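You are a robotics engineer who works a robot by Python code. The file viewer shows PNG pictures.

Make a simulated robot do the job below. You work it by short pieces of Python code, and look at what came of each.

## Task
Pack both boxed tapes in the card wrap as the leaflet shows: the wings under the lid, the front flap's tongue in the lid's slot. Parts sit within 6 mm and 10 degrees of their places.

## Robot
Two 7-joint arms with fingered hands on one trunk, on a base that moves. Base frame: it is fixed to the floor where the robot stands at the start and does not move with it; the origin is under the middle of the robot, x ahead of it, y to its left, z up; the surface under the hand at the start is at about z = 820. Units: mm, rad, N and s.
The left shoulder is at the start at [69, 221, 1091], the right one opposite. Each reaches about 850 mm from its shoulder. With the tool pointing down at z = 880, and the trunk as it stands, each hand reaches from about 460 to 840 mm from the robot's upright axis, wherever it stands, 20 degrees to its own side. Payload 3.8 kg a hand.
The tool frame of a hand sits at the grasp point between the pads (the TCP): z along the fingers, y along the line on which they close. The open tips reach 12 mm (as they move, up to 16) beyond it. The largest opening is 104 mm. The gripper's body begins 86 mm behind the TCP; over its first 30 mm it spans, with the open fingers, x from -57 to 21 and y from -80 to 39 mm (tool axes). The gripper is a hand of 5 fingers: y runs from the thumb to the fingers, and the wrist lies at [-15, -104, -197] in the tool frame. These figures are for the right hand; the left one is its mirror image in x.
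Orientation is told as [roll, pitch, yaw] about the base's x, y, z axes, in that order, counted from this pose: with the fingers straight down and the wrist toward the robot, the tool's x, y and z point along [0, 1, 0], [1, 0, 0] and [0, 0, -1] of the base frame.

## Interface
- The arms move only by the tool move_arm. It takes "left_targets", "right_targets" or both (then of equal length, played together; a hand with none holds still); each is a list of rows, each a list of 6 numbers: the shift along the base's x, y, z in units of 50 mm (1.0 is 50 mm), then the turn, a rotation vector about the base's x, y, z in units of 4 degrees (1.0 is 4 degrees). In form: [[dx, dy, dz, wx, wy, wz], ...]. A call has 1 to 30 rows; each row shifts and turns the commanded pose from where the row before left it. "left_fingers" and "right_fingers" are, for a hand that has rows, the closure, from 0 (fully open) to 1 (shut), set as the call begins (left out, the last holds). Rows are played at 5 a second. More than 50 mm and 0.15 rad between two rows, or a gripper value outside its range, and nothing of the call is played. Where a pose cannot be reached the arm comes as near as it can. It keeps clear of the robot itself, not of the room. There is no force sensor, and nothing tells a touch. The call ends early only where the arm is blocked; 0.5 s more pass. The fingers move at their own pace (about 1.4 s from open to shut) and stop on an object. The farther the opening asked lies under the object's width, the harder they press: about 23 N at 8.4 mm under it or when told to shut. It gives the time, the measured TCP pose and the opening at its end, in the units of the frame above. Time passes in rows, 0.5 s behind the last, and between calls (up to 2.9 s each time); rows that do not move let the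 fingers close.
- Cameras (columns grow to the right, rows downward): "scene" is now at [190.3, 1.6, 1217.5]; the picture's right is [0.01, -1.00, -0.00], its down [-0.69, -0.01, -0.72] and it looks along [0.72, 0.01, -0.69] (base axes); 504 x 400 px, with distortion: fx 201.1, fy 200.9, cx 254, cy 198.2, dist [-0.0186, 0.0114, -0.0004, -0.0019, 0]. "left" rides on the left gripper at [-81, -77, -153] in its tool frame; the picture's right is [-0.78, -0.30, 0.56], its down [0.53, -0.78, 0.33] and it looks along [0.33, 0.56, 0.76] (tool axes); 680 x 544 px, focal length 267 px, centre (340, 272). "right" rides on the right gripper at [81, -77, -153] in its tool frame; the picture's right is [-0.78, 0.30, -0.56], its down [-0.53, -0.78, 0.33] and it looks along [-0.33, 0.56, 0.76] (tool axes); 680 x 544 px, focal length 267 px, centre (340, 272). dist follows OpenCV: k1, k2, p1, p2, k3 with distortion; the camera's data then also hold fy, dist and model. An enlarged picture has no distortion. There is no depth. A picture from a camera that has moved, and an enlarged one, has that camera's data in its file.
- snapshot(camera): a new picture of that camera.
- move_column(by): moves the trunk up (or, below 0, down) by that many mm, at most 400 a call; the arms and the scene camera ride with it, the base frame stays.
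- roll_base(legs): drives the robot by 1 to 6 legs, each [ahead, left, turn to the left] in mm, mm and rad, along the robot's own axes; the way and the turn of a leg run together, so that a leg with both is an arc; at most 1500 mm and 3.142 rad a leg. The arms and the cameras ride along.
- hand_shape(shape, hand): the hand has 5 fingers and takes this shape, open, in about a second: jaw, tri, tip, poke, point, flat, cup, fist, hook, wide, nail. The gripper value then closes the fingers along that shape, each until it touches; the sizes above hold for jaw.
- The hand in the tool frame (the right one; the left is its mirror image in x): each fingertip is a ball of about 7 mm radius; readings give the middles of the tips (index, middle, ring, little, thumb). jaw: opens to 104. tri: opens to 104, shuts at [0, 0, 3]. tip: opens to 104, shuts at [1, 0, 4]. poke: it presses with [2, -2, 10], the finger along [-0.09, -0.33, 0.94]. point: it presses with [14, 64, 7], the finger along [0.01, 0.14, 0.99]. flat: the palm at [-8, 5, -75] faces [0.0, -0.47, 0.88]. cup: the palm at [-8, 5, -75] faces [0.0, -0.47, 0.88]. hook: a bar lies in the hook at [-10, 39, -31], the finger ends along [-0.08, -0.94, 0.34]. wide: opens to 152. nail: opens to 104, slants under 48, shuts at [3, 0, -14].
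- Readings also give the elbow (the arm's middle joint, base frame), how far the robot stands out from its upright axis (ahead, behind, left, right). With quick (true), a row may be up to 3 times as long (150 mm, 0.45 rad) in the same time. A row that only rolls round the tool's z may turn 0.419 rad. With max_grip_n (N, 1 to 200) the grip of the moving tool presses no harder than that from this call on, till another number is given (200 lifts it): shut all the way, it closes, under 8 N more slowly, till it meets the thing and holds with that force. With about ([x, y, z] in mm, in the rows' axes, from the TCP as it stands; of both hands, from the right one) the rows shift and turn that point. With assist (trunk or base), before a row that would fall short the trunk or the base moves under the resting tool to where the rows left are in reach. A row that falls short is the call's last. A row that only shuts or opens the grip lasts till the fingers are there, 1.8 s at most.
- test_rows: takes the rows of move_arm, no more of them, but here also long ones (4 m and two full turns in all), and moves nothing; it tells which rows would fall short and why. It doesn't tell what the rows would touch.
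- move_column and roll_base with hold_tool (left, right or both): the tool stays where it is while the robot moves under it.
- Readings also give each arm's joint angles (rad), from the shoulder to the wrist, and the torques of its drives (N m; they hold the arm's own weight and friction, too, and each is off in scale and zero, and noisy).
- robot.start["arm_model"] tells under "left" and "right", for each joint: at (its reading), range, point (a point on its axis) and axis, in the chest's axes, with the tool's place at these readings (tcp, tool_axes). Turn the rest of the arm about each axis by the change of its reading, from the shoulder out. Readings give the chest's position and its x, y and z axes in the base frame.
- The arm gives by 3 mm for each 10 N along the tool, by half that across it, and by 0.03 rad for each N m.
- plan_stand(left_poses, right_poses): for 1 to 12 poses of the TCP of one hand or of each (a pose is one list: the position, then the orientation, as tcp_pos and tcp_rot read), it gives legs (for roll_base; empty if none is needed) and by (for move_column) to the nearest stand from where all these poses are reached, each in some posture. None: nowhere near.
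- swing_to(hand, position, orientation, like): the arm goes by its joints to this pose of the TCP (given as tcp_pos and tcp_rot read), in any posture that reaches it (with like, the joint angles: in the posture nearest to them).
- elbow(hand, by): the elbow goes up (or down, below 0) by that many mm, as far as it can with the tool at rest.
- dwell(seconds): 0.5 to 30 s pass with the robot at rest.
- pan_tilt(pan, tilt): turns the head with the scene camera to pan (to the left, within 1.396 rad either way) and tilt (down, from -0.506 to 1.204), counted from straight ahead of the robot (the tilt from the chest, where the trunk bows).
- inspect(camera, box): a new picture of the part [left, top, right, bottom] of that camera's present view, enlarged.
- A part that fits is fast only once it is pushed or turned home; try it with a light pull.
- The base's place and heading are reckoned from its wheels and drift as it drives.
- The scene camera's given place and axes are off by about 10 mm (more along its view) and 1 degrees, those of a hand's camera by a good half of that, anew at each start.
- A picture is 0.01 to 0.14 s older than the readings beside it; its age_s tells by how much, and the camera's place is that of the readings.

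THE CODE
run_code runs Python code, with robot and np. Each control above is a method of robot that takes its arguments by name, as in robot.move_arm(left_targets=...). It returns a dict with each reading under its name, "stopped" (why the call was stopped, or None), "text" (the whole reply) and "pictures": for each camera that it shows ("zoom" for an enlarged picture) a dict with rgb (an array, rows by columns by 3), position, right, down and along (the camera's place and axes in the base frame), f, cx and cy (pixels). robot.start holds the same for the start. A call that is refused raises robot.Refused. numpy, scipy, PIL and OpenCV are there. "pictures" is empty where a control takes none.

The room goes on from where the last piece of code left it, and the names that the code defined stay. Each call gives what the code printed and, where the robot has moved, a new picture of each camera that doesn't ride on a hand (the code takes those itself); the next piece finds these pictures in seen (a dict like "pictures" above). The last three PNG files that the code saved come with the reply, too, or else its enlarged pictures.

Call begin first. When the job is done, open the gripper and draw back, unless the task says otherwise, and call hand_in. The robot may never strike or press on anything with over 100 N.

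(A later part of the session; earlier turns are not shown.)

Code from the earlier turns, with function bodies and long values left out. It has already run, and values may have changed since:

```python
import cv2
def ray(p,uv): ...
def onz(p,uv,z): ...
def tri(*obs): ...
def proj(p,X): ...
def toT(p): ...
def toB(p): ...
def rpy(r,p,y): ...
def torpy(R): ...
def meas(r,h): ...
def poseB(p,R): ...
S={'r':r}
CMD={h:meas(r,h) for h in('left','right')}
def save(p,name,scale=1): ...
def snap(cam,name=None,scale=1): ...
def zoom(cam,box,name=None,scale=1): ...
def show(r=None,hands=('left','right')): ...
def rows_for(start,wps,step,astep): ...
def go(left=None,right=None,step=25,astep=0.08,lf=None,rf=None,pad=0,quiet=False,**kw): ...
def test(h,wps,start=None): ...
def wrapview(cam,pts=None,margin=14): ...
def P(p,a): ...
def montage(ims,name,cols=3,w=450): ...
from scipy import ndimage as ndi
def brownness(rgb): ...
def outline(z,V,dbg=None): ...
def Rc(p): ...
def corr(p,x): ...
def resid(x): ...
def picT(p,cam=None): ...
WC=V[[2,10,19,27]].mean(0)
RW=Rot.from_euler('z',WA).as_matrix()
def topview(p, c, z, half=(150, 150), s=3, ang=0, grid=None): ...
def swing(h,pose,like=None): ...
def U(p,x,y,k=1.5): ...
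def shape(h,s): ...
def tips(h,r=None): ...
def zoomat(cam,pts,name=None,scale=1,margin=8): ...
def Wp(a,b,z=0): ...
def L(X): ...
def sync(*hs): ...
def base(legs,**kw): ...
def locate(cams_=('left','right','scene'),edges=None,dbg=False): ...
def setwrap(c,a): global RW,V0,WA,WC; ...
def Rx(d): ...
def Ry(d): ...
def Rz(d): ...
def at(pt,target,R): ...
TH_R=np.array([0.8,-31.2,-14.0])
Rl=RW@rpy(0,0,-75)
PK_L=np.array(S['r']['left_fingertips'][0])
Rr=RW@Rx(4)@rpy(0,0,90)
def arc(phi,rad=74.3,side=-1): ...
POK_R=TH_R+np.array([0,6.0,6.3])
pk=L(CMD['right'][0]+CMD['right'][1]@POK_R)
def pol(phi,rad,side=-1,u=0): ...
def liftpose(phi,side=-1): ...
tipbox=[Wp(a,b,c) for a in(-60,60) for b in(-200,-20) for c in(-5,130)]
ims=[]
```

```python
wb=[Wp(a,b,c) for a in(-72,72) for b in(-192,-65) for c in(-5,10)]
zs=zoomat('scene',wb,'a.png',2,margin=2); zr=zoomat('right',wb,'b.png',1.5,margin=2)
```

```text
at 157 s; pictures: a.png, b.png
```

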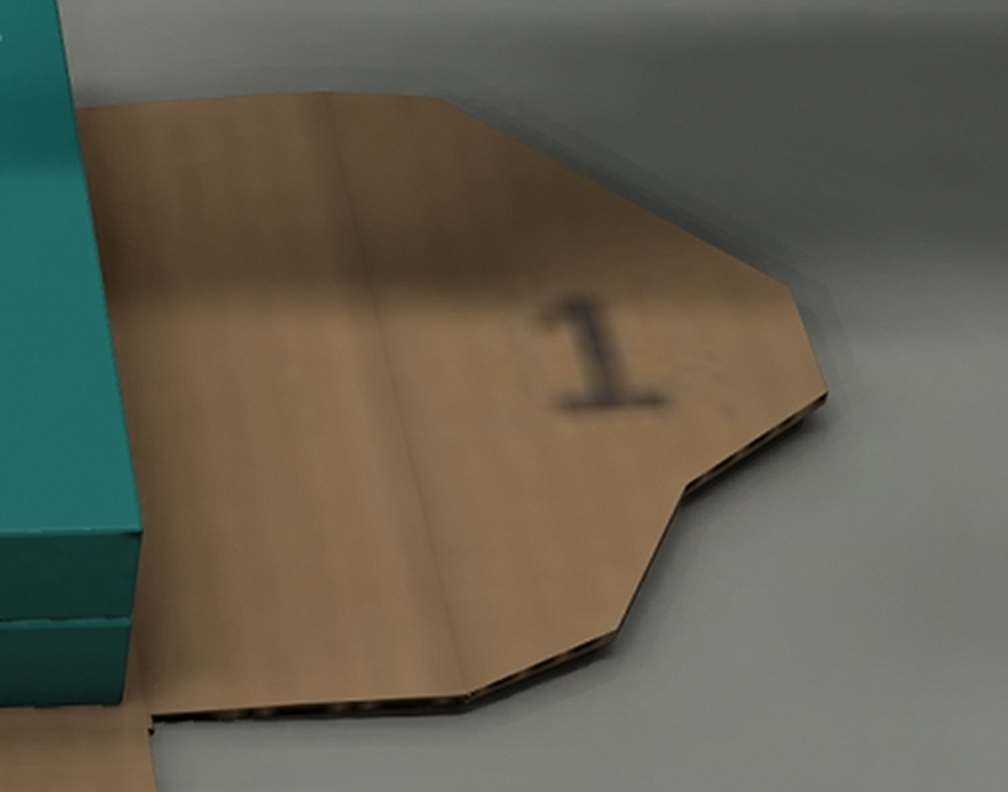

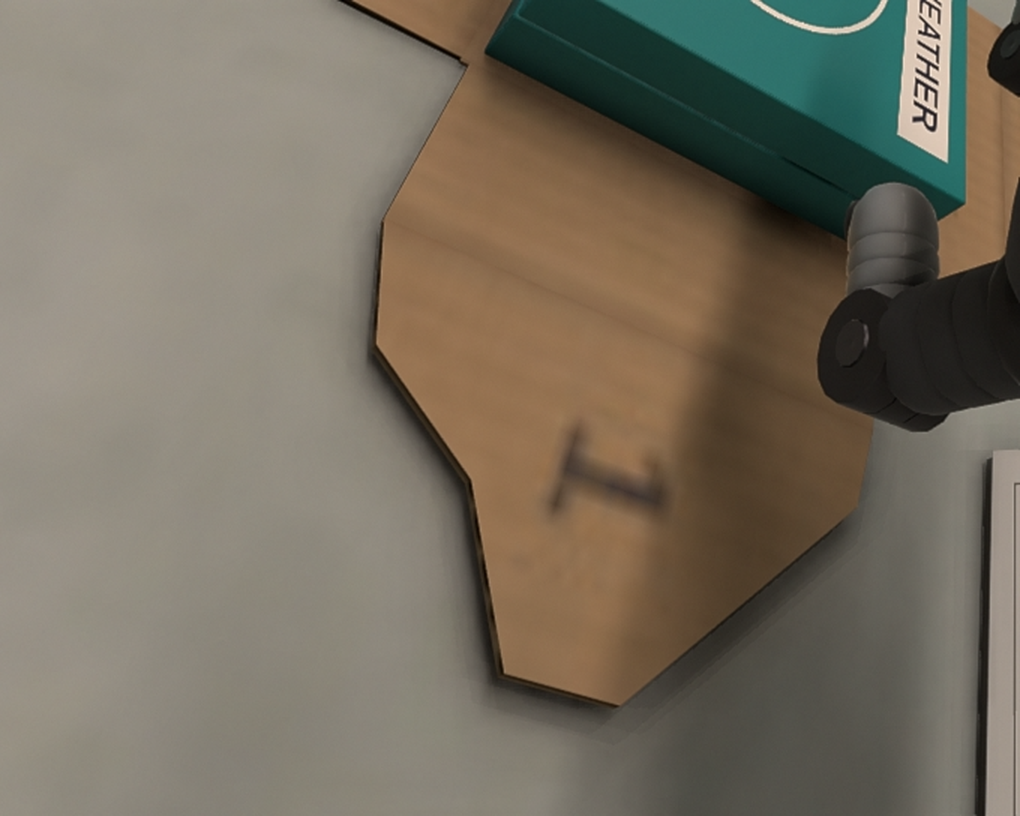

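```python
obs={'c1':[U(zs,151,715,2),U(zr,468,65)],'c2':[U(zs,468,694,2),U(zr,384,222)],'k':[U(zs,619,628,2),U(zr,377,344)],'k2':[U(zs,686,485,2),U(zr,471,480)],'tipn':[U(zs,827,392,2),U(zr,504,673)],'tipf':[U(zs,791,288,2),U(zr,620,705)],'f':[U(zs,442,98,2),U(zr,858,507)]}
for k,o in obs.items():
    X,e=tri(*o);print(k,L(X),e)
def onplane(p,uv,X0,n):
    o,d=ray(p,uv); return o+d*((np.array(X0)-o)@n)/(d@n)
a=onplane(*U(zs,300,708,2),Wp(-68.3,0,0),RW[:,0]); b=onplane(*U(zs,300,718,2),Wp(-68.3,0,0),RW[:,0]); print(a-b)
```

```text
c1 [-66.2 -71.6  -3.5] [0.5 0.5]
c2 [ -65.3 -119.3   -0.7] [0.3 0.3]
k [ -55.2 -143.7    1.9] [0.1 0.1]
k2 [ -27.1 -160.4    2.5] [0.3 0.3]
tipn [  -8.9 -187.1    4. ] [0.3 0.3]
tipf [  14.7 -187.     4.4] [0.2 0.2]
f [  66.8 -138.     2. ] [0. 0.]
[-0.   0.3  2.4]
at 157 s; pictures: none, as the robot has not moved
```

```python
def thumbR(v,z,rot=4,u=2): return at(TH_R,Wp(u,v,z),RW@Rx(rot)@rpy(0,0,90))
go(right=[thumbR(-205,60),thumbR(-205,20)],step=15); sync('right')
go(right=[thumbR(-204,5.5),thumbR(-197,5.5)],step=4); 
go(right=thumbR(-192.5,5.5),step=2,pad=1); print(L(tips('right'))[[0,4]].ravel())
tipbox=[Wp(a,b,c) for a in(-40,40) for b in(-210,-70) for c in(-5,70)]
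ims=[zoomat('scene',tipbox,margin=2)]
def ball(phi,rad,off=(7.5,-1)):
    a=np.radians(phi); return -(70.7+rad*np.cos(a))-off[0], -1.3+rad*np.sin(a)+off[1]
for ph in (((6,114.5),(9,114.5),(12,114.3),(15,114)),((18,113.5),(21,113),(24,112.5),(27,111.5))):
    go(right=[thumbR(*ball(*x)) for x in ph],step=5,quiet=True); print(L(tips('right'))[[0,4]].ravel(),meas(S['r'],'right')[0]-CMD['right'][0])
    ims.append(zoomat('scene',tipbox,margin=2))
montage(ims,'a.png',cols=2,w=680)
```

```text
right p [605.7  40.2 830.7] rpy [-0.1 -3.7 90.5] w 47.6 nail err [-1.8 -0.7 -0.9] rot err [-0.3 -0.1 -0.2] q [1.346, 0.799, -1.136, 1.368, 1.899, -1.295, -1.15]
right p [607.8  49.4 818. ] rpy [-0.1 -4.3 90.5] w 47.6 nail err [0.4 0.4 0.9] rot err [ 0.3 -0.1 -0.2] q [1.325, 0.777, -1.136, 1.354, 1.888, -1.274, -1.161]
right p [608.5  53.7 818.3] rpy [-0.2 -4.3 90.5] w 48.4 nail err [1.1 0.2 1.2] rot err [ 0.3 -0.2 -0.2] q [1.325, 0.766, -1.138, 1.353, 1.883, -1.269, -1.154]
[   2.6 -130.4   11.4    2.5 -192.6    6.9]
[   2.2 -126.1   34.1    2.1 -188.2   29.6] [0.7 0.4 2.2]
[   3.5 -114.8   54.4    2.  -175.5   50. ] [1.9 0.9 1.4]
at 167 s; pictures: scene, a.png
```

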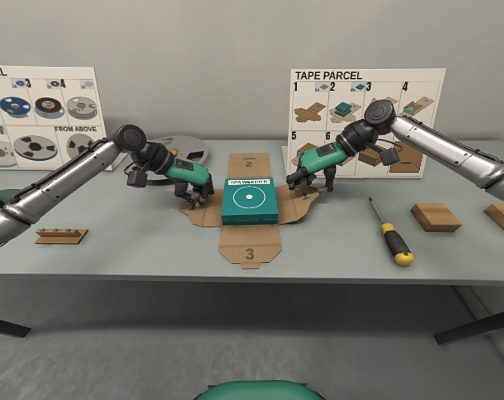

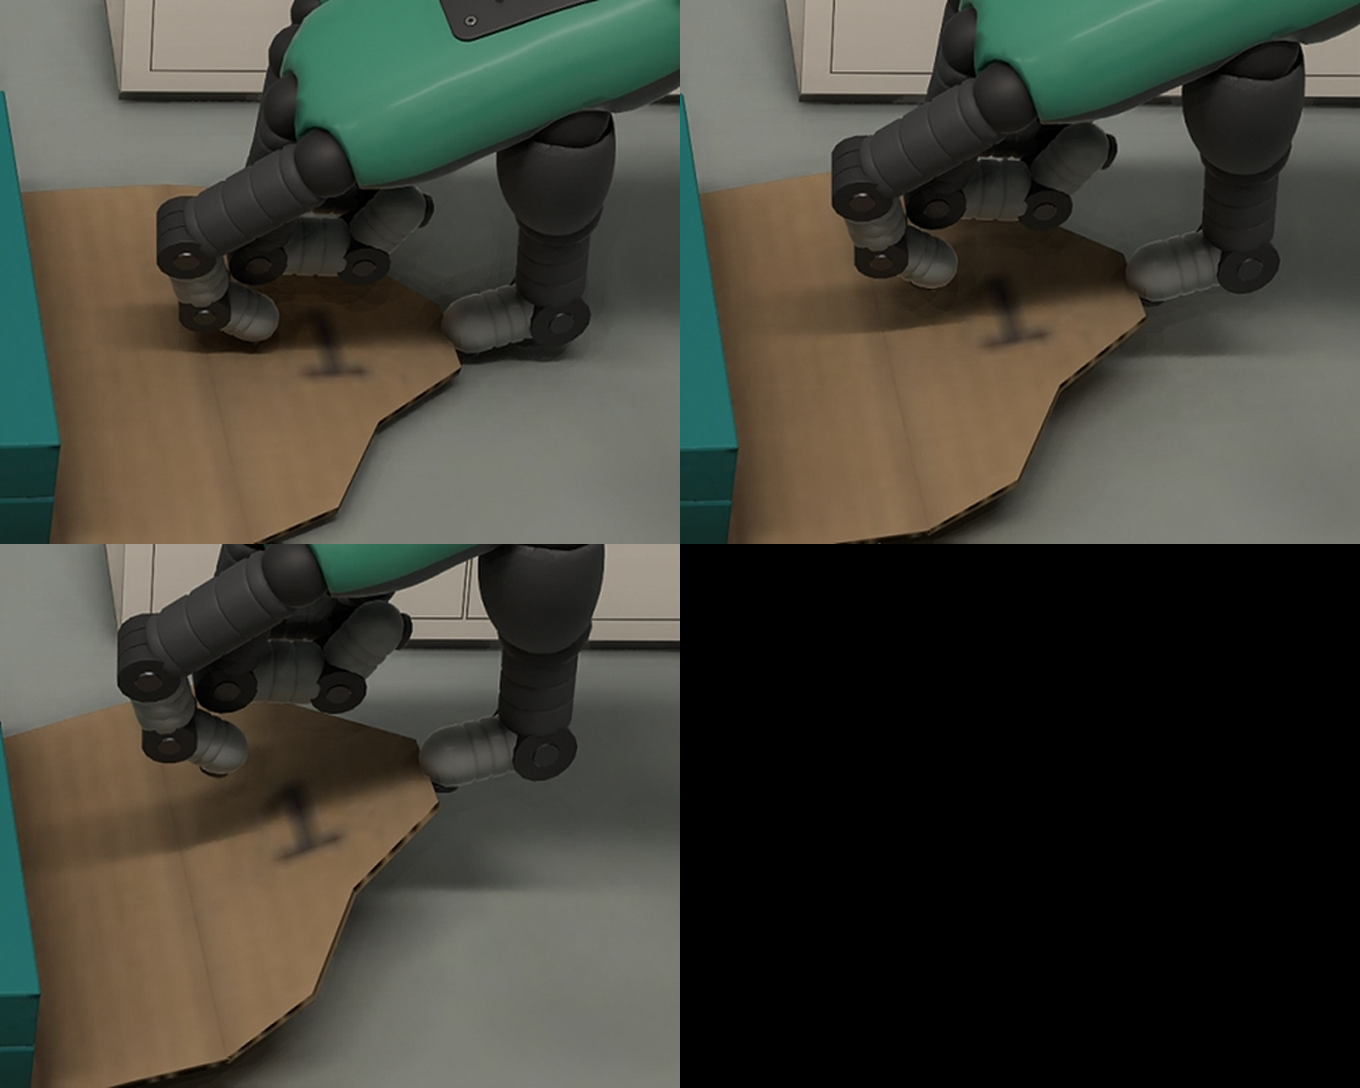

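```python
def stackpos(cam,h=38.2,c0=None):
    c0=WC if c0 is None else c0
    z=wrapview(cam,np.array([c0+[a,b,h] for a in(-85,85) for b in(-85,85)]),4)
    im=topview(z,c0,c0[2]+h,(100,100),3).astype(float)
    teal=(im[...,1]-im[...,0]>25)&(im[...,2]-im[...,0]>20)
    hull=cv2.convexHull(np.argwhere(ndi.binary_opening(teal,iterations=3))[:,::-1].astype(np.int32)); m=np.zeros(teal.shape,np.uint8); cv2.fillPoly(m,[hull],1)
    white=(im[...,0]>110)&(np.abs(im[...,0]-im[...,2])<45)&(m>0)
    lab,n=ndi.label(ndi.binary_fill_holes(white)&white|ndi.binary_closing(white,iterations=1)); dot=None;labl=None
    for k in range(1,n+1):
        mk=lab==k; A=mk.sum()/9; pts=np.argwhere(mk); w,hh=np.ptp(pts,axis=0)/3
        if 120<A<260 and abs(w-hh)<4 and w<20: dot=100-pts.mean(0)/3
        if A>900 and hh>90 and w<45:
            (cx,cy),(ww,h2),an=cv2.minAreaRect(pts[:,::-1].astype(np.float32)); an=(an+45)%90-45; labl=(100-cy/3,100-cx/3,-an)
    return (None if dot is None else c0[:2]+dot),(None if labl is None else (c0[:2]+labl[:2],round(labl[2],2)))
for c in('scene','left','right'): print(c,stackpos(c))
wb=[Wp(a,b,c) for a in(-72,72) for b in(-185,-55) for c in(-5,60)]
zs=zoomat('scene',wb,'a.png',2,margin=2); zr=zoomat('right',wb,'b.png',1.5,margin=2)
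print(L(tips('left'))[0],S['r']['left_fingertips'][0],meas(S['r'],'left')[0]-CMD['left'][0])
```

```text
scene (array([595.6, 220.4]), (array([653.6, 221.8]), 1.23))
left (array([594.9, 218.6]), (array([653.2, 214. ]), 1.41))
right (array([597.5, 219.8]), None)
[ -3.8 142.9   8.6] [-3.7, -8.1, -1.1] [0.7 0.6 0.3]
at 167 s; pictures: a.png, b.png
```

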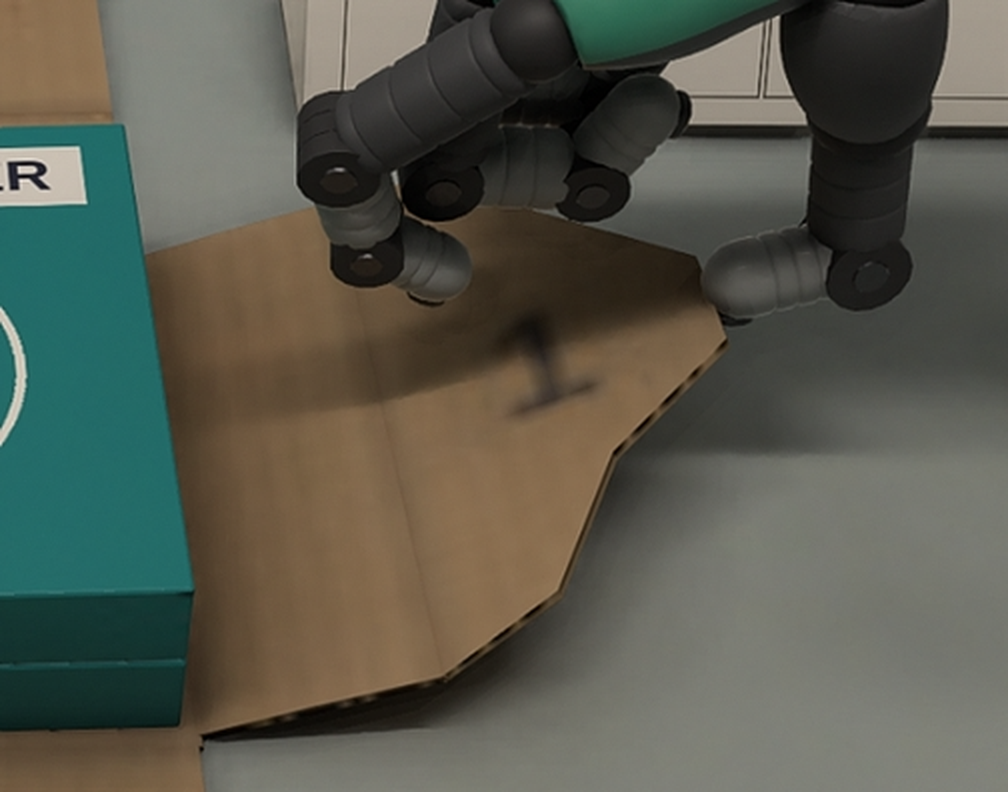

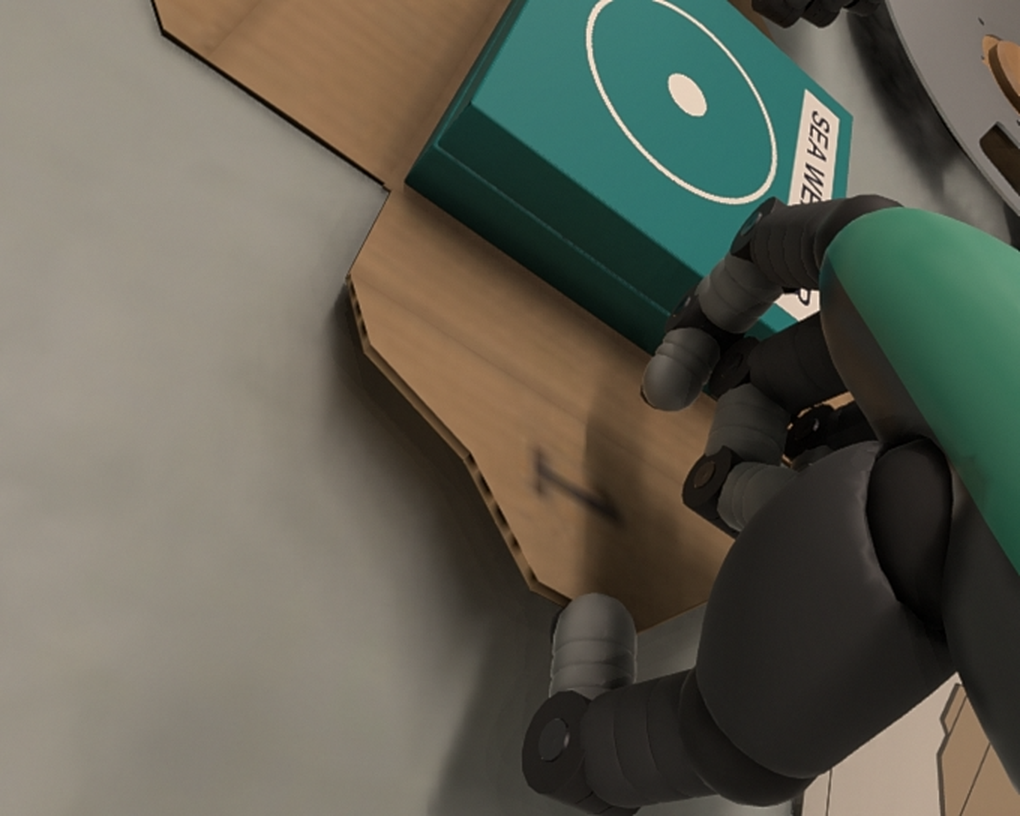

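```python
setwrap([604.0,219.8,823.4],np.radians(1.3))
obs={'c1':[U(zs,202,735,2),U(zr,390,189)],'c2':[U(zs,443,678,2),U(zr,351,279)],'k':[U(zs,560,591,2),U(zr,369,344)],'k2':[U(zs,613,456,2),U(zr,470,454)],'tipn':[U(zs,726,338,2),U(zr,535,580)]}
for k,o in obs.items():
    X,e=tri(*o);print(k,L(X),e)
print(L(tips('right'))[[0,4]], L(CMD['right'][0]+CMD['right'][1]@TH_R))
p,R=CMD['left']; go(left=(p+[0,0,-3.5],R),step=2,pad=1); print(L(tips('left'))[0],S['r']['left_fingertips'][0])
```

```text
c1 [-68.5 -70.9  -3.3] [0.3 0.3]
c2 [ -67.2 -115.5   10.9] [0.6 0.6]
k [ -58.2 -137.4   24.4] [0.4 0.4]
k2 [ -29.6 -152.5   31.2] [0.7 0.7]
tipn [ -12.  -176.6   44.4] [0.1 0.1]
[[   0.8 -120.8   54.4]
 [  -1.3 -181.4   50. ]] [  -1.4 -183.5   48.3]
left p [602.2 348.9 830. ] rpy [ -0.2   0.3 -74.3] w 0.0 poke err [ 0.1 -0.3  3. ] rot err [ 0.2  0.2 -0. ] q [1.164, 0.771, -0.904, 1.545, 1.559, -1.269, -0.74]
[ -5.1 137.2   7.7] [-4.1, -9.4, -1.0]
at 168 s; pictures: scene
```

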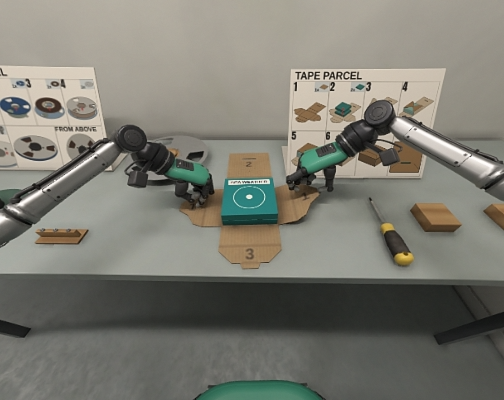

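```python
def dirv(a): a=np.radians(a); return np.array([np.cos(a),np.sin(a)])   # (outward, up)
def wingball(al,th,psi=38,d=None):
    C2=np.array([70.7,-1.3])+47.5*dirv(al)
    if d is None: return C2+69*dirv(th)+7.6*dirv(psi)
    return C2+d*dirv(th)+9.3*dirv(th-90)
print(wingball(17.7,28.7))
def thR(b,rot=4,u=-1): return at(TH_R,Wp(u,-b[0],b[1]),RW@Rx(rot)@rpy(0,0,90))
tipbox=[Wp(a,b,c) for a in(-50,50) for b in(-200,-20) for c in(-5,120)]
ims=[]
for seq in (((17.7,34),(18,40),(20,46),(22,52)),((24,58),(27,64),(30,70))):
    go(right=[thR(wingball(*x)) for x in seq],step=3,quiet=True); print(L(tips('right'))[[0,4]].ravel(),meas(S['r'],'right')[0]-CMD['right'][0],stackpos('scene'),S['r']['left_fingertips'][0])
    ims.append(zoomat('scene',tipbox,margin=2))
montage(ims,'a.png',cols=2,w=680); zr=zoomat('right',tipbox,'b.png',1.5,margin=2)
```

```text
[182.5  51. ]
[   0.1 -102.    81.6    0.4 -164.1   76.5] [ 1.6 -0.6  1.3] (array([595.4, 222.1]), (array([653.4, 223.7]), 1.54)) [-4.3, -9.2, -1.7]
[  -0.6  -81.1   99.2   -0.3 -143.3   94.3] [ 0.9 -1.6  2.6] (array([595.4, 222.2]), (array([653.4, 223.8]), 1.51)) [-4.3, -9.2, -1.7]
at 174 s; pictures: scene, a.png, b.png
```

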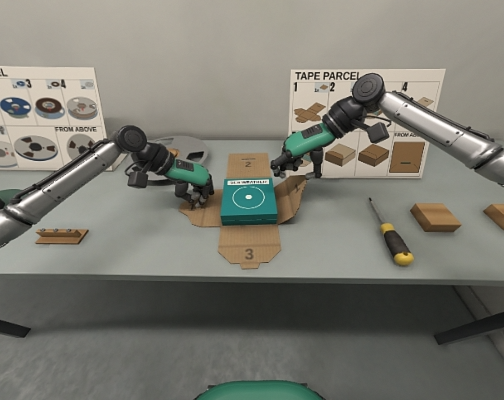

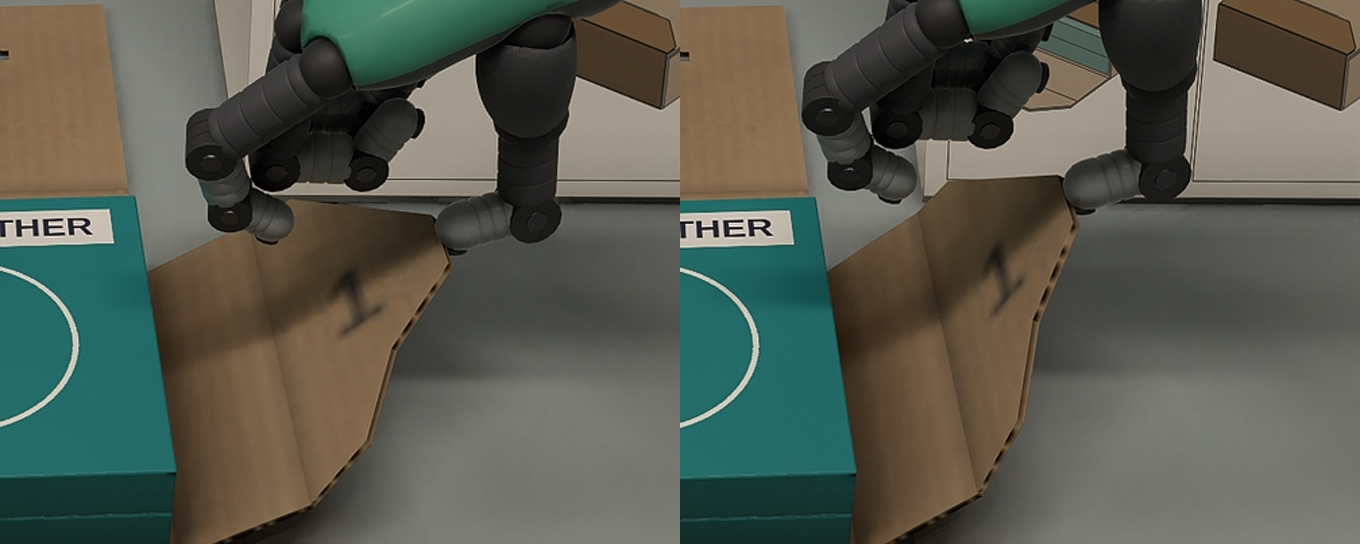

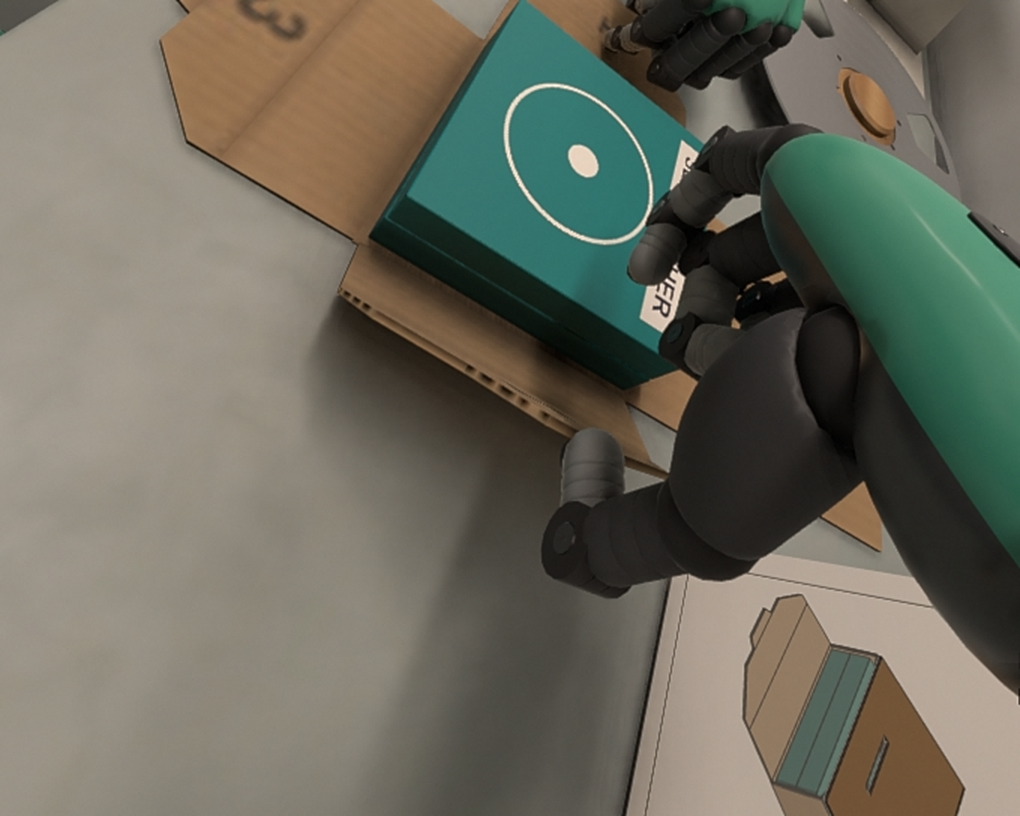

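```python
setwrap([603.9,221.8,823.4],np.radians(1.5))
tipbox=[Wp(a,b,c) for a in(-60,60) for b in(-170,20) for c in(-5,130)]
ims=[]
for seq in ([wingball(*x) for x in((34,79),(38,87),(43,96))],[wingball(48,105),wingball(53,114),wingball(58,122,d=66),wingball(64,130,d=62)]):
    go(right=[thR(x) for x in seq],step=4,quiet=True); print(L(tips('right'))[[0,4]].ravel(),meas(S['r'],'right')[0]-CMD['right'][0],stackpos('scene'),S['r']['left_fingertips'][0])
    ims.append(zoomat('scene',tipbox,margin=2))
montage(ims,'a.png',cols=2,w=680); zr=zoomat('right',tipbox,'b.png',1.5,margin=2)
```

```text
[  -0.9  -42.   112.    -0.4 -103.6  107.3] [0.7 0.4 2.9] (array([595.4, 222.2]), (array([653.4, 223.9]), 1.52)) [-4.5, -9.2, -1.7]
[ -2.9   3.3 101.3  -3.2 -59.9  96.1] [-1.4  0.1  1.9] (array([595.6, 222.2]), (array([653.5, 229. ]), 1.51)) [-4.3, -7.6, -1.3]
at 180 s; pictures: scene, a.png, b.png
```

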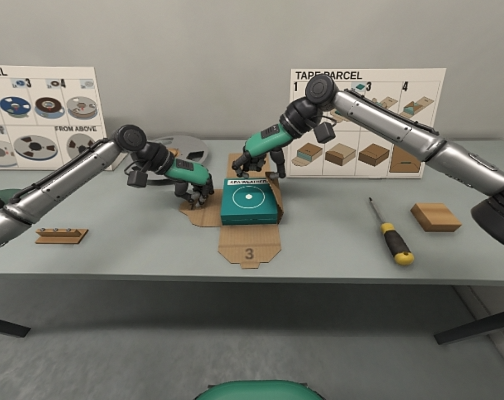

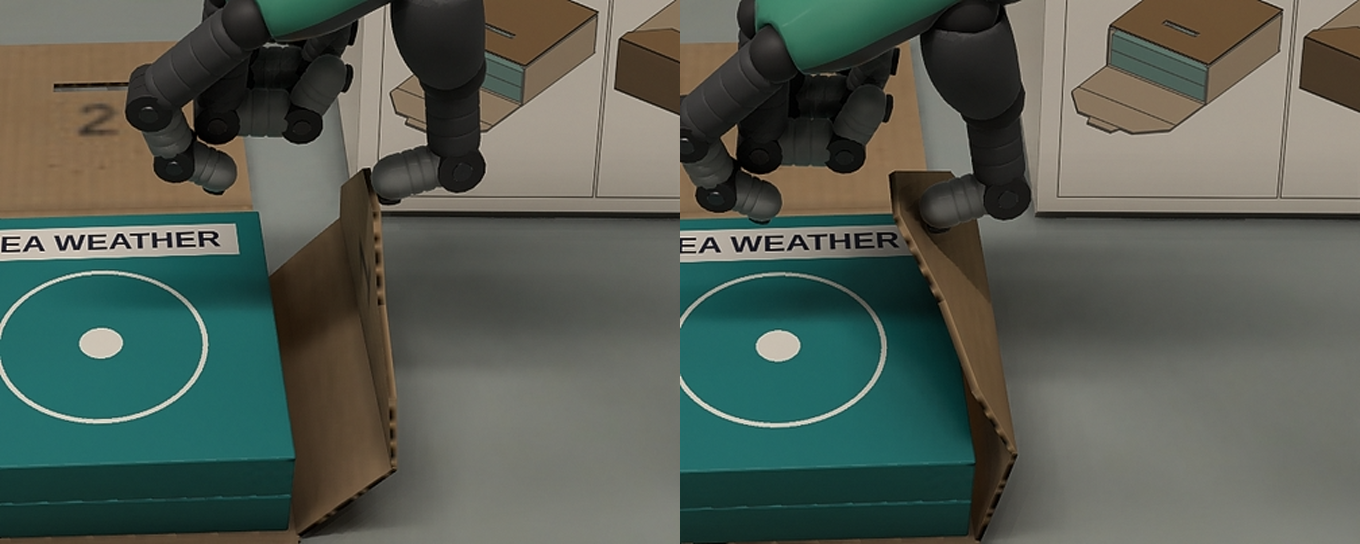

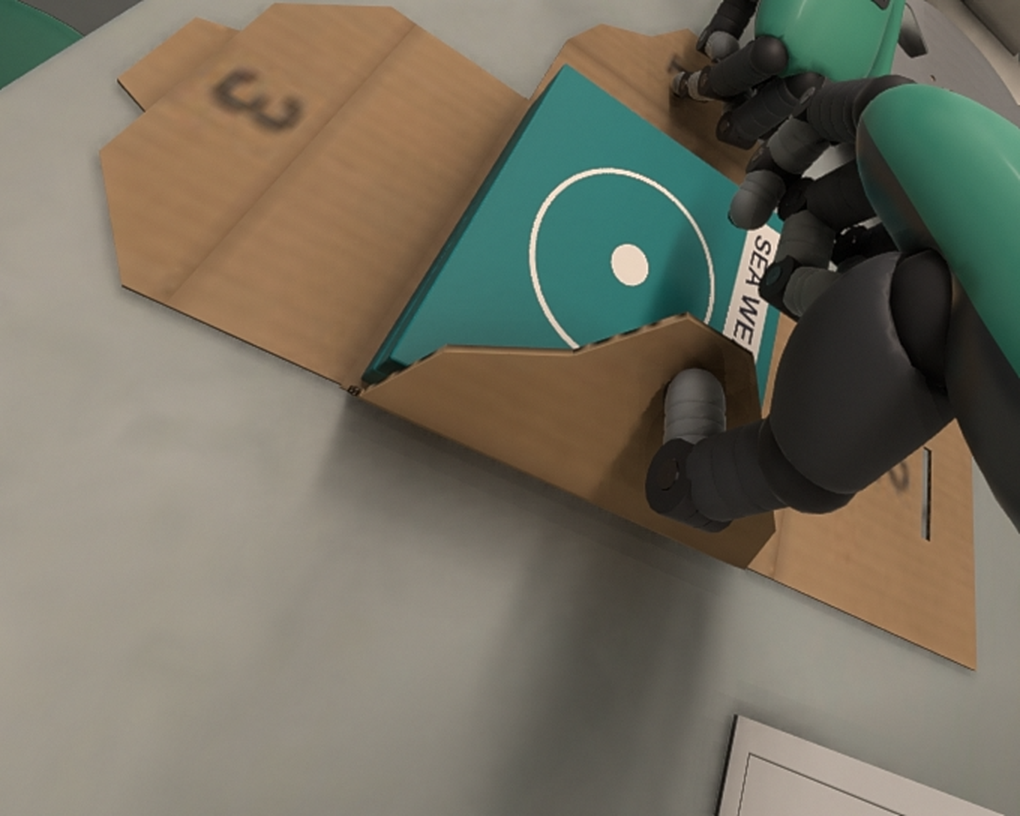

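```python
ims=[]
tipbox=[Wp(a,b,c) for a in(-70,70) for b in(-110,60) for c in(-5,100)]
for seq in ([wingball(74,138,d=60),wingball(83,147,d=58),wingball(90,158,d=56)],[wingball(92,170,d=55),wingball(92,180,d=55),wingball(92,185,d=55)]):
    go(right=[thR(x,rot=4) for x in seq],step=4,quiet=True); print(L(tips('right'))[[0,4]].ravel(),meas(S['r'],'right')[0]-CMD['right'][0],S['r']['left_fingertips'][0])
    ims.append(zoomat('scene',tipbox,margin=2))
montage(ims,'a.png',cols=2,w=680); zr=zoomat('right',tipbox,'b.png',1.5,margin=2); zl=zoomat('left',tipbox,'c.png',1.5,margin=2)
```

```text
[ -2.3  40.1  81.9  -0.8 -22.4  78.5] [-0.8  0.4  1.5] [-4.3, -7.6, -1.3]
[ -0.6  48.6  57.3   0.  -13.3  53.6] [1.  0.1 2. ] [-4.3, -7.6, -1.3]
at 185 s; pictures: scene, a.png, b.png, c.png
```

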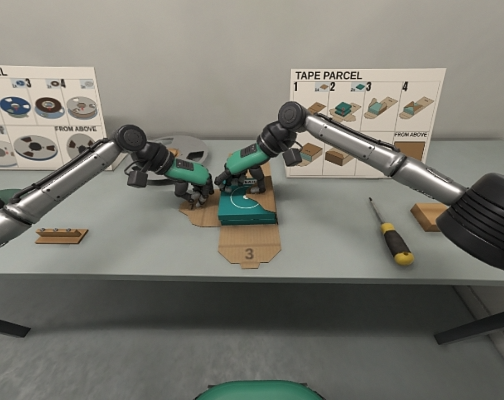

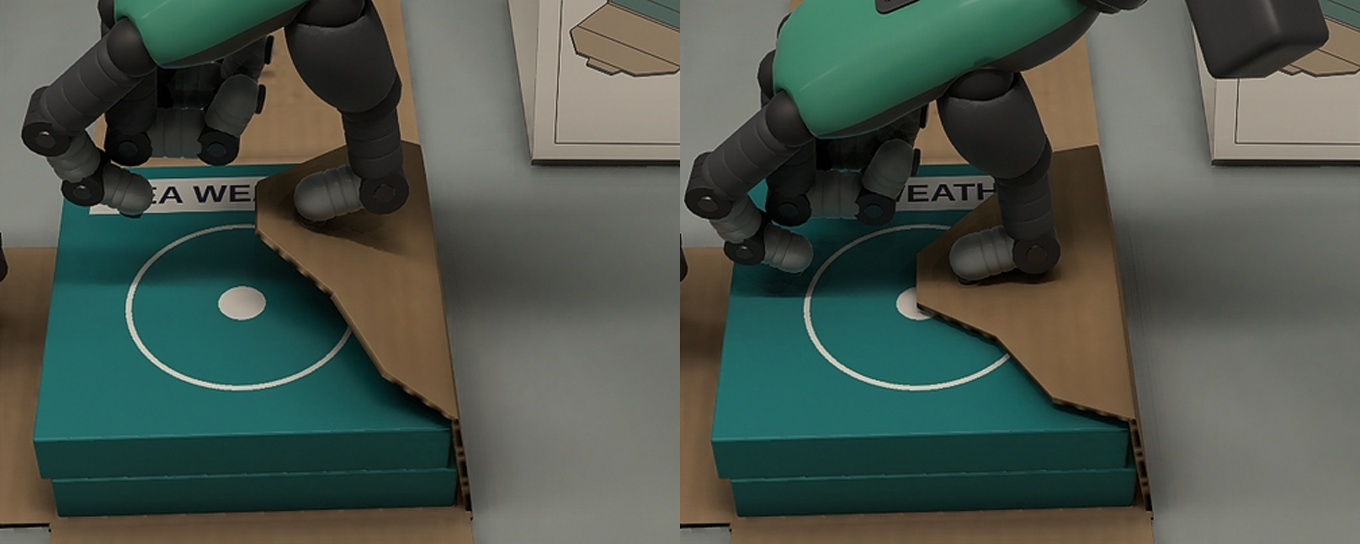

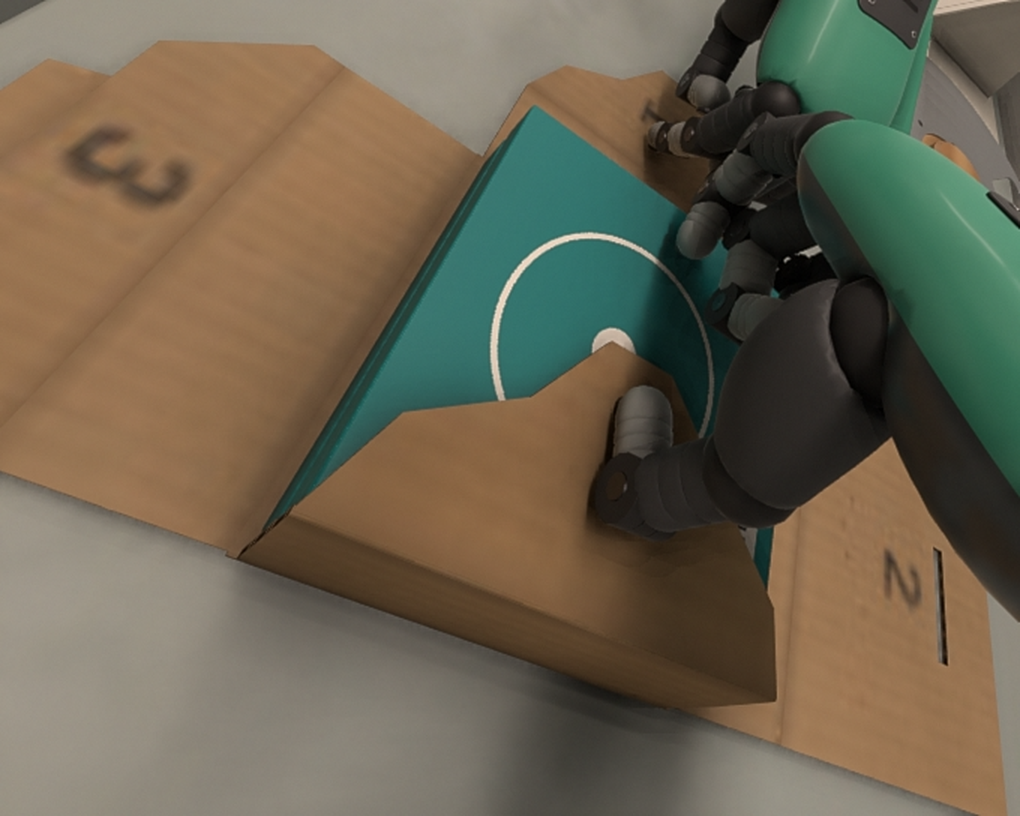

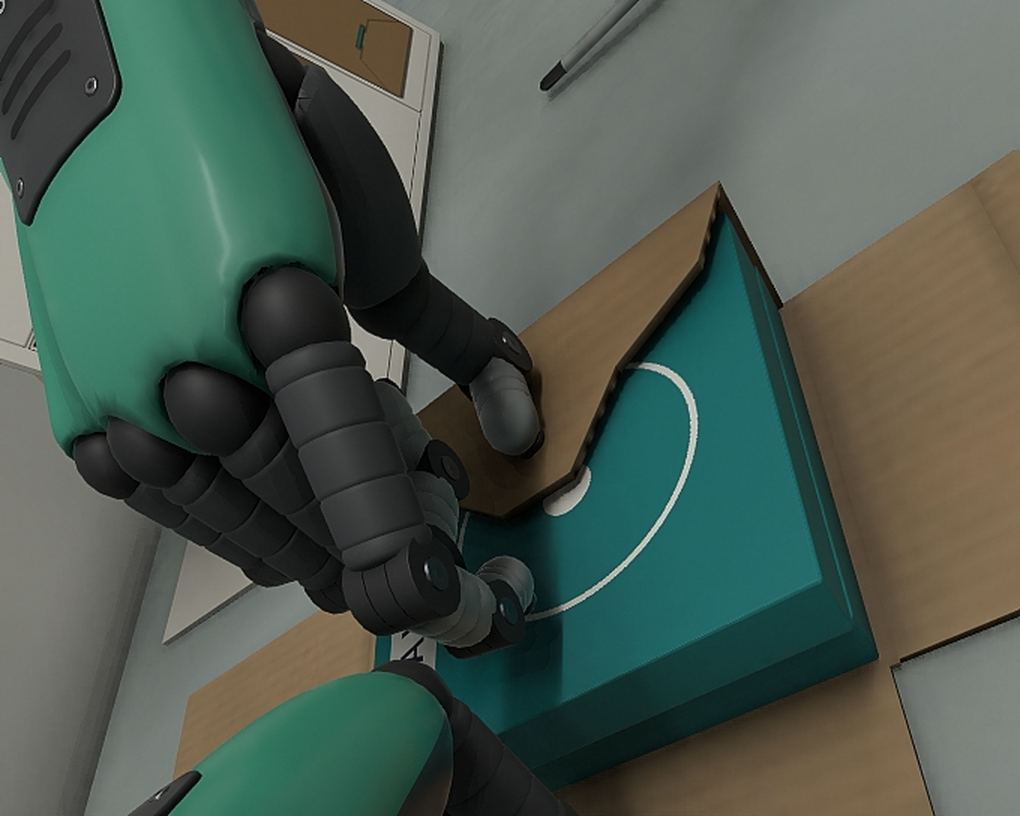

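```python
go(right=thR(np.array([15.,48.5]),rot=4),step=2,pad=10,quiet=True)
ims=[]
tipbox=[Wp(a,b,c) for a in(-70,70) for b in(-170,30) for c in(-5,130)]
for seq in ([wingball(88,170,d=55),wingball(82,155,d=56),wingball(75,140,d=57)],[wingball(68,125,d=57),wingball(58,108,d=57)],[wingball(48,92,d=57),wingball(40,75,d=57)]):
    go(right=[thR(x,rot=4) for x in seq],step=6,quiet=True); print(L(tips('right'))[[0,4]].ravel())
    ims.append(zoomat('scene',tipbox,margin=2))
montage(ims,'a.png',cols=2,w=680); zr=zoomat('right',tipbox,'b.png',1.5,margin=2)
```

```text
[ -1.6  16.2  93.8  -2.  -46.4  88.6]
[ -2.2 -25.5 101.7  -2.6 -88.1  96.5]
[  -1.6  -70.    90.3   -2.6 -131.2   84.8]
at 195 s; pictures: scene, a.png, b.png
```

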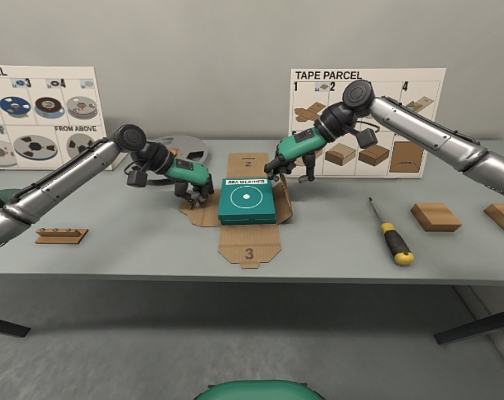

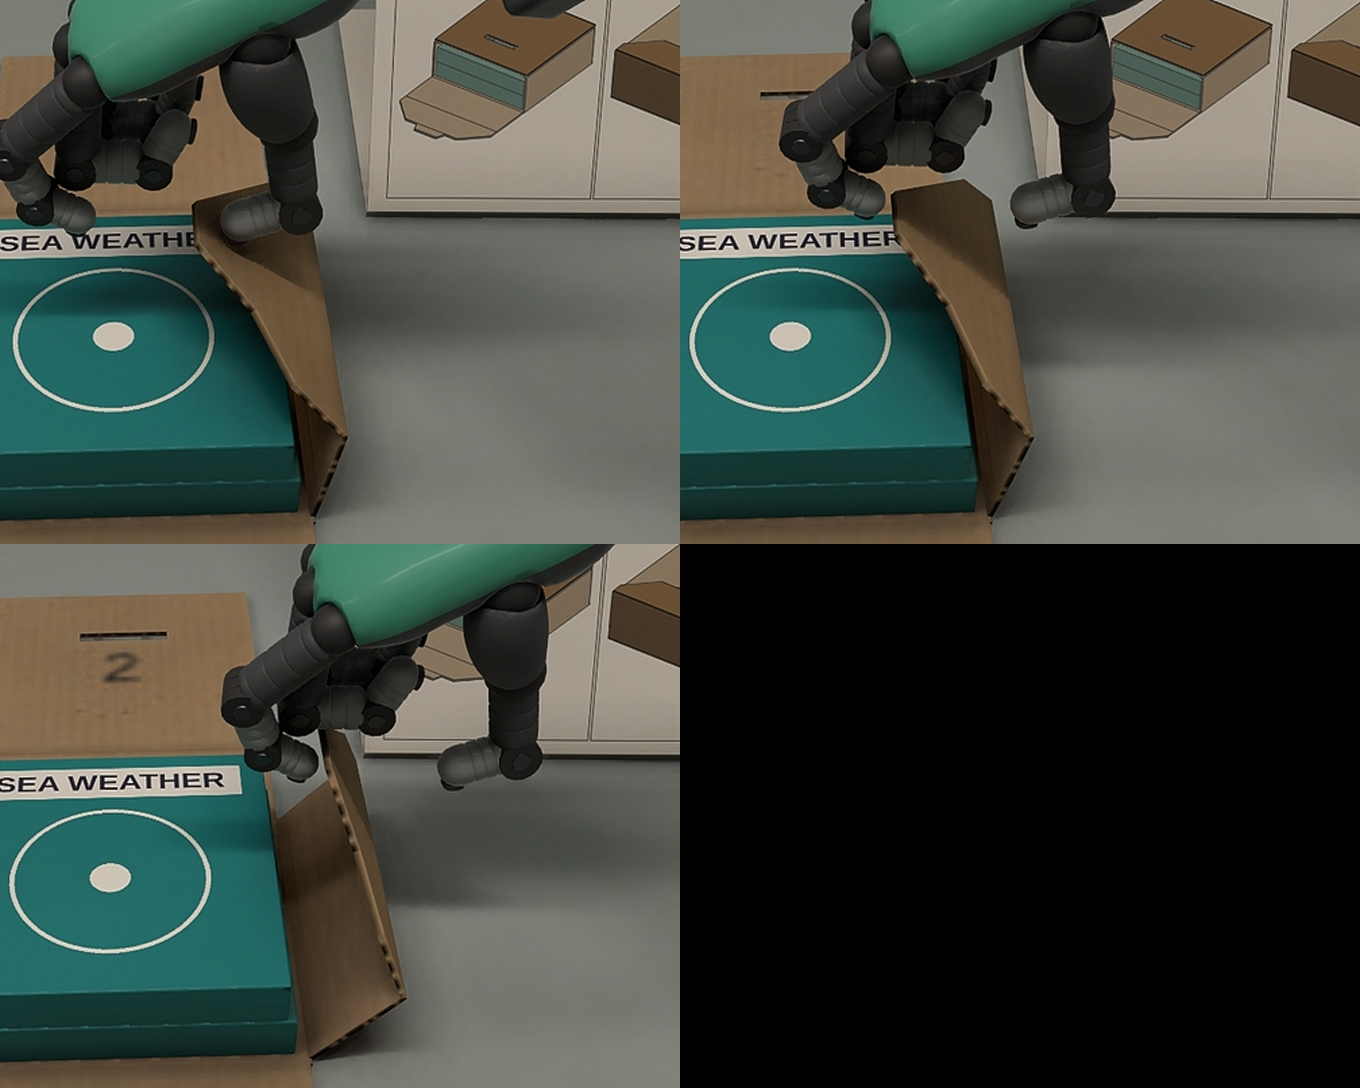

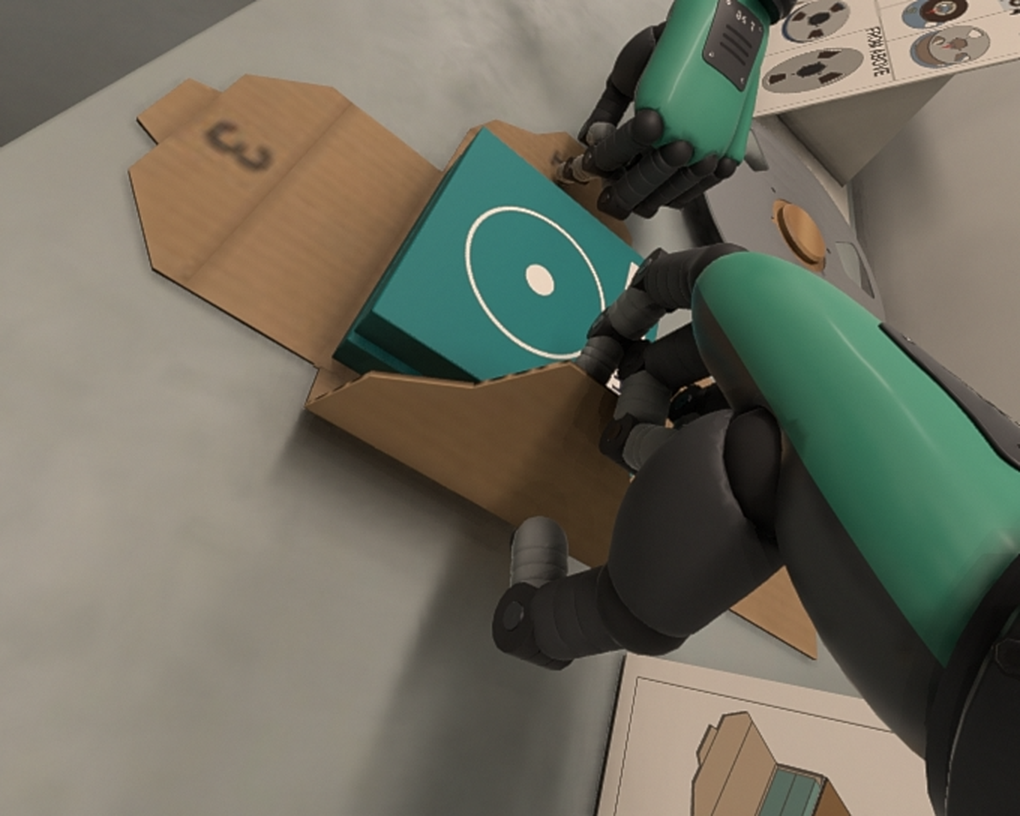

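```python
go(right=[thR(wingball(48,92,d=57)),thR(np.array([80.,96.])),thR(np.array([80.,150.]))],step=8)
go(right=P(Wp(-40,-170,170),(0,0,50)),step=20)
tipbox=[Wp(a,b,c) for a in(-75,75) for b in(-130,75) for c in(-5,100)]
zs=zoomat('scene',tipbox,'a.png',2,margin=2); zr=zoomat('right',tipbox,'b.png',1.5,margin=2)
print(stackpos('scene'))
```

```text
right p [604.3 175.5 962.8] rpy [-0.2 -4.1 91.5] w 46.9 nail err [-0.6  1.6  1.2] rot err [ 0.1 -0.2 -0. ] q [1.604, 0.531, -1.148, 1.365, 1.864, -1.354, -0.799]
right p [569.7  52.5 993.3] rpy [-0.3 -0.4 50.1] w 46.9 nail err [ 1.3  1.7 -0.1] rot err [ 0.1 -0.5  0.1] q [1.655, 1.025, -1.15, 1.892, 1.613, -1.241, -0.005]
(array([595.5, 228.1]), (array([653.4, 229.4]), 1.16))
at 201 s; pictures: scene, a.png, b.png
```

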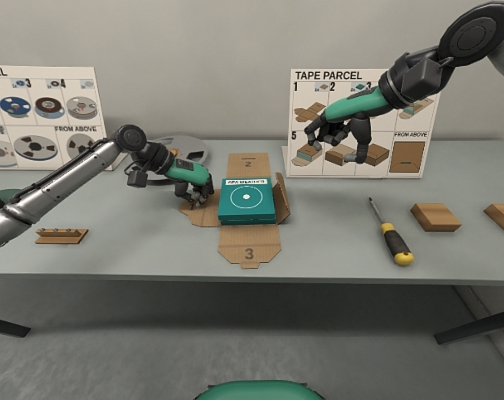

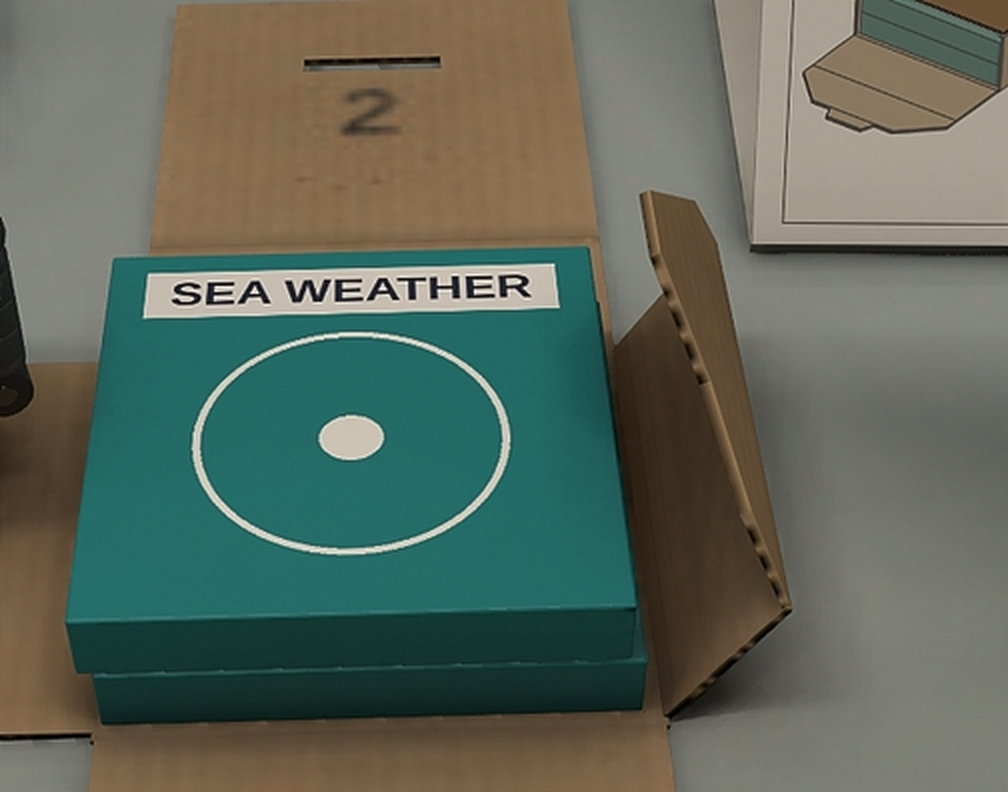

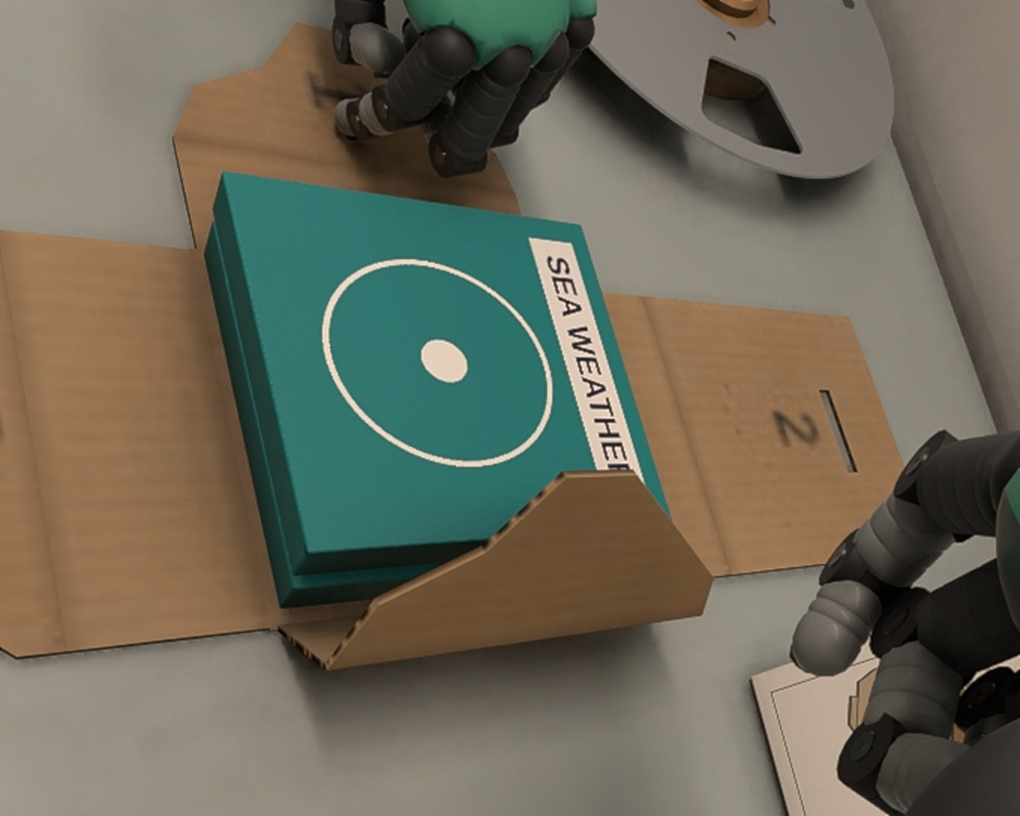

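```python
p,R=CMD['left']; go(left=(p+[0,0,40],R),step=8,pad=2); sync('left'); print(S['r']['left_fingertips'])
c_,a_=locate(('left','scene','right'),edges=[0,1,27]+list(range(10,27)),dbg=True)
print([stackpos(c) for c in('left','scene','right')])
```

```text
left p [602.6 348.5 867.3] rpy [ -0.1   0.3 -74.3] w 0.0 poke err [ 0.4 -0.8  0.3] rot err [0.3 0.2 0. ] q [1.218, 0.773, -0.876, 1.566, 1.576, -1.335, -0.695]
[[-2.5, -2.3, 2.4], [9.4, -4.1, -46.9], [24.7, -7.0, -55.5], [36.9, -7.8, -62.4], [-6.6, -4.1, -40.3]]
wrap [602.2 222.4 822. ] 1.31 rms 0.37 42 [   0.3    0.1    0.2   -0.6   -0.1   -0.3   -0.1    0.2    0.9   -0.7    0.4   -1.1    0.4   -0.2 -162.4  136.6  224.1    5.8]
[(array([595., 227.]), (array([653.1, 225.9]), 1.16)), (array([595.6, 228. ]), (array([653.6, 229.3]), 1.22)), (array([596.2, 226.7]), (array([654.1, 231.3]), 1.25))]
at 202 s; pictures: scene, a.png
```

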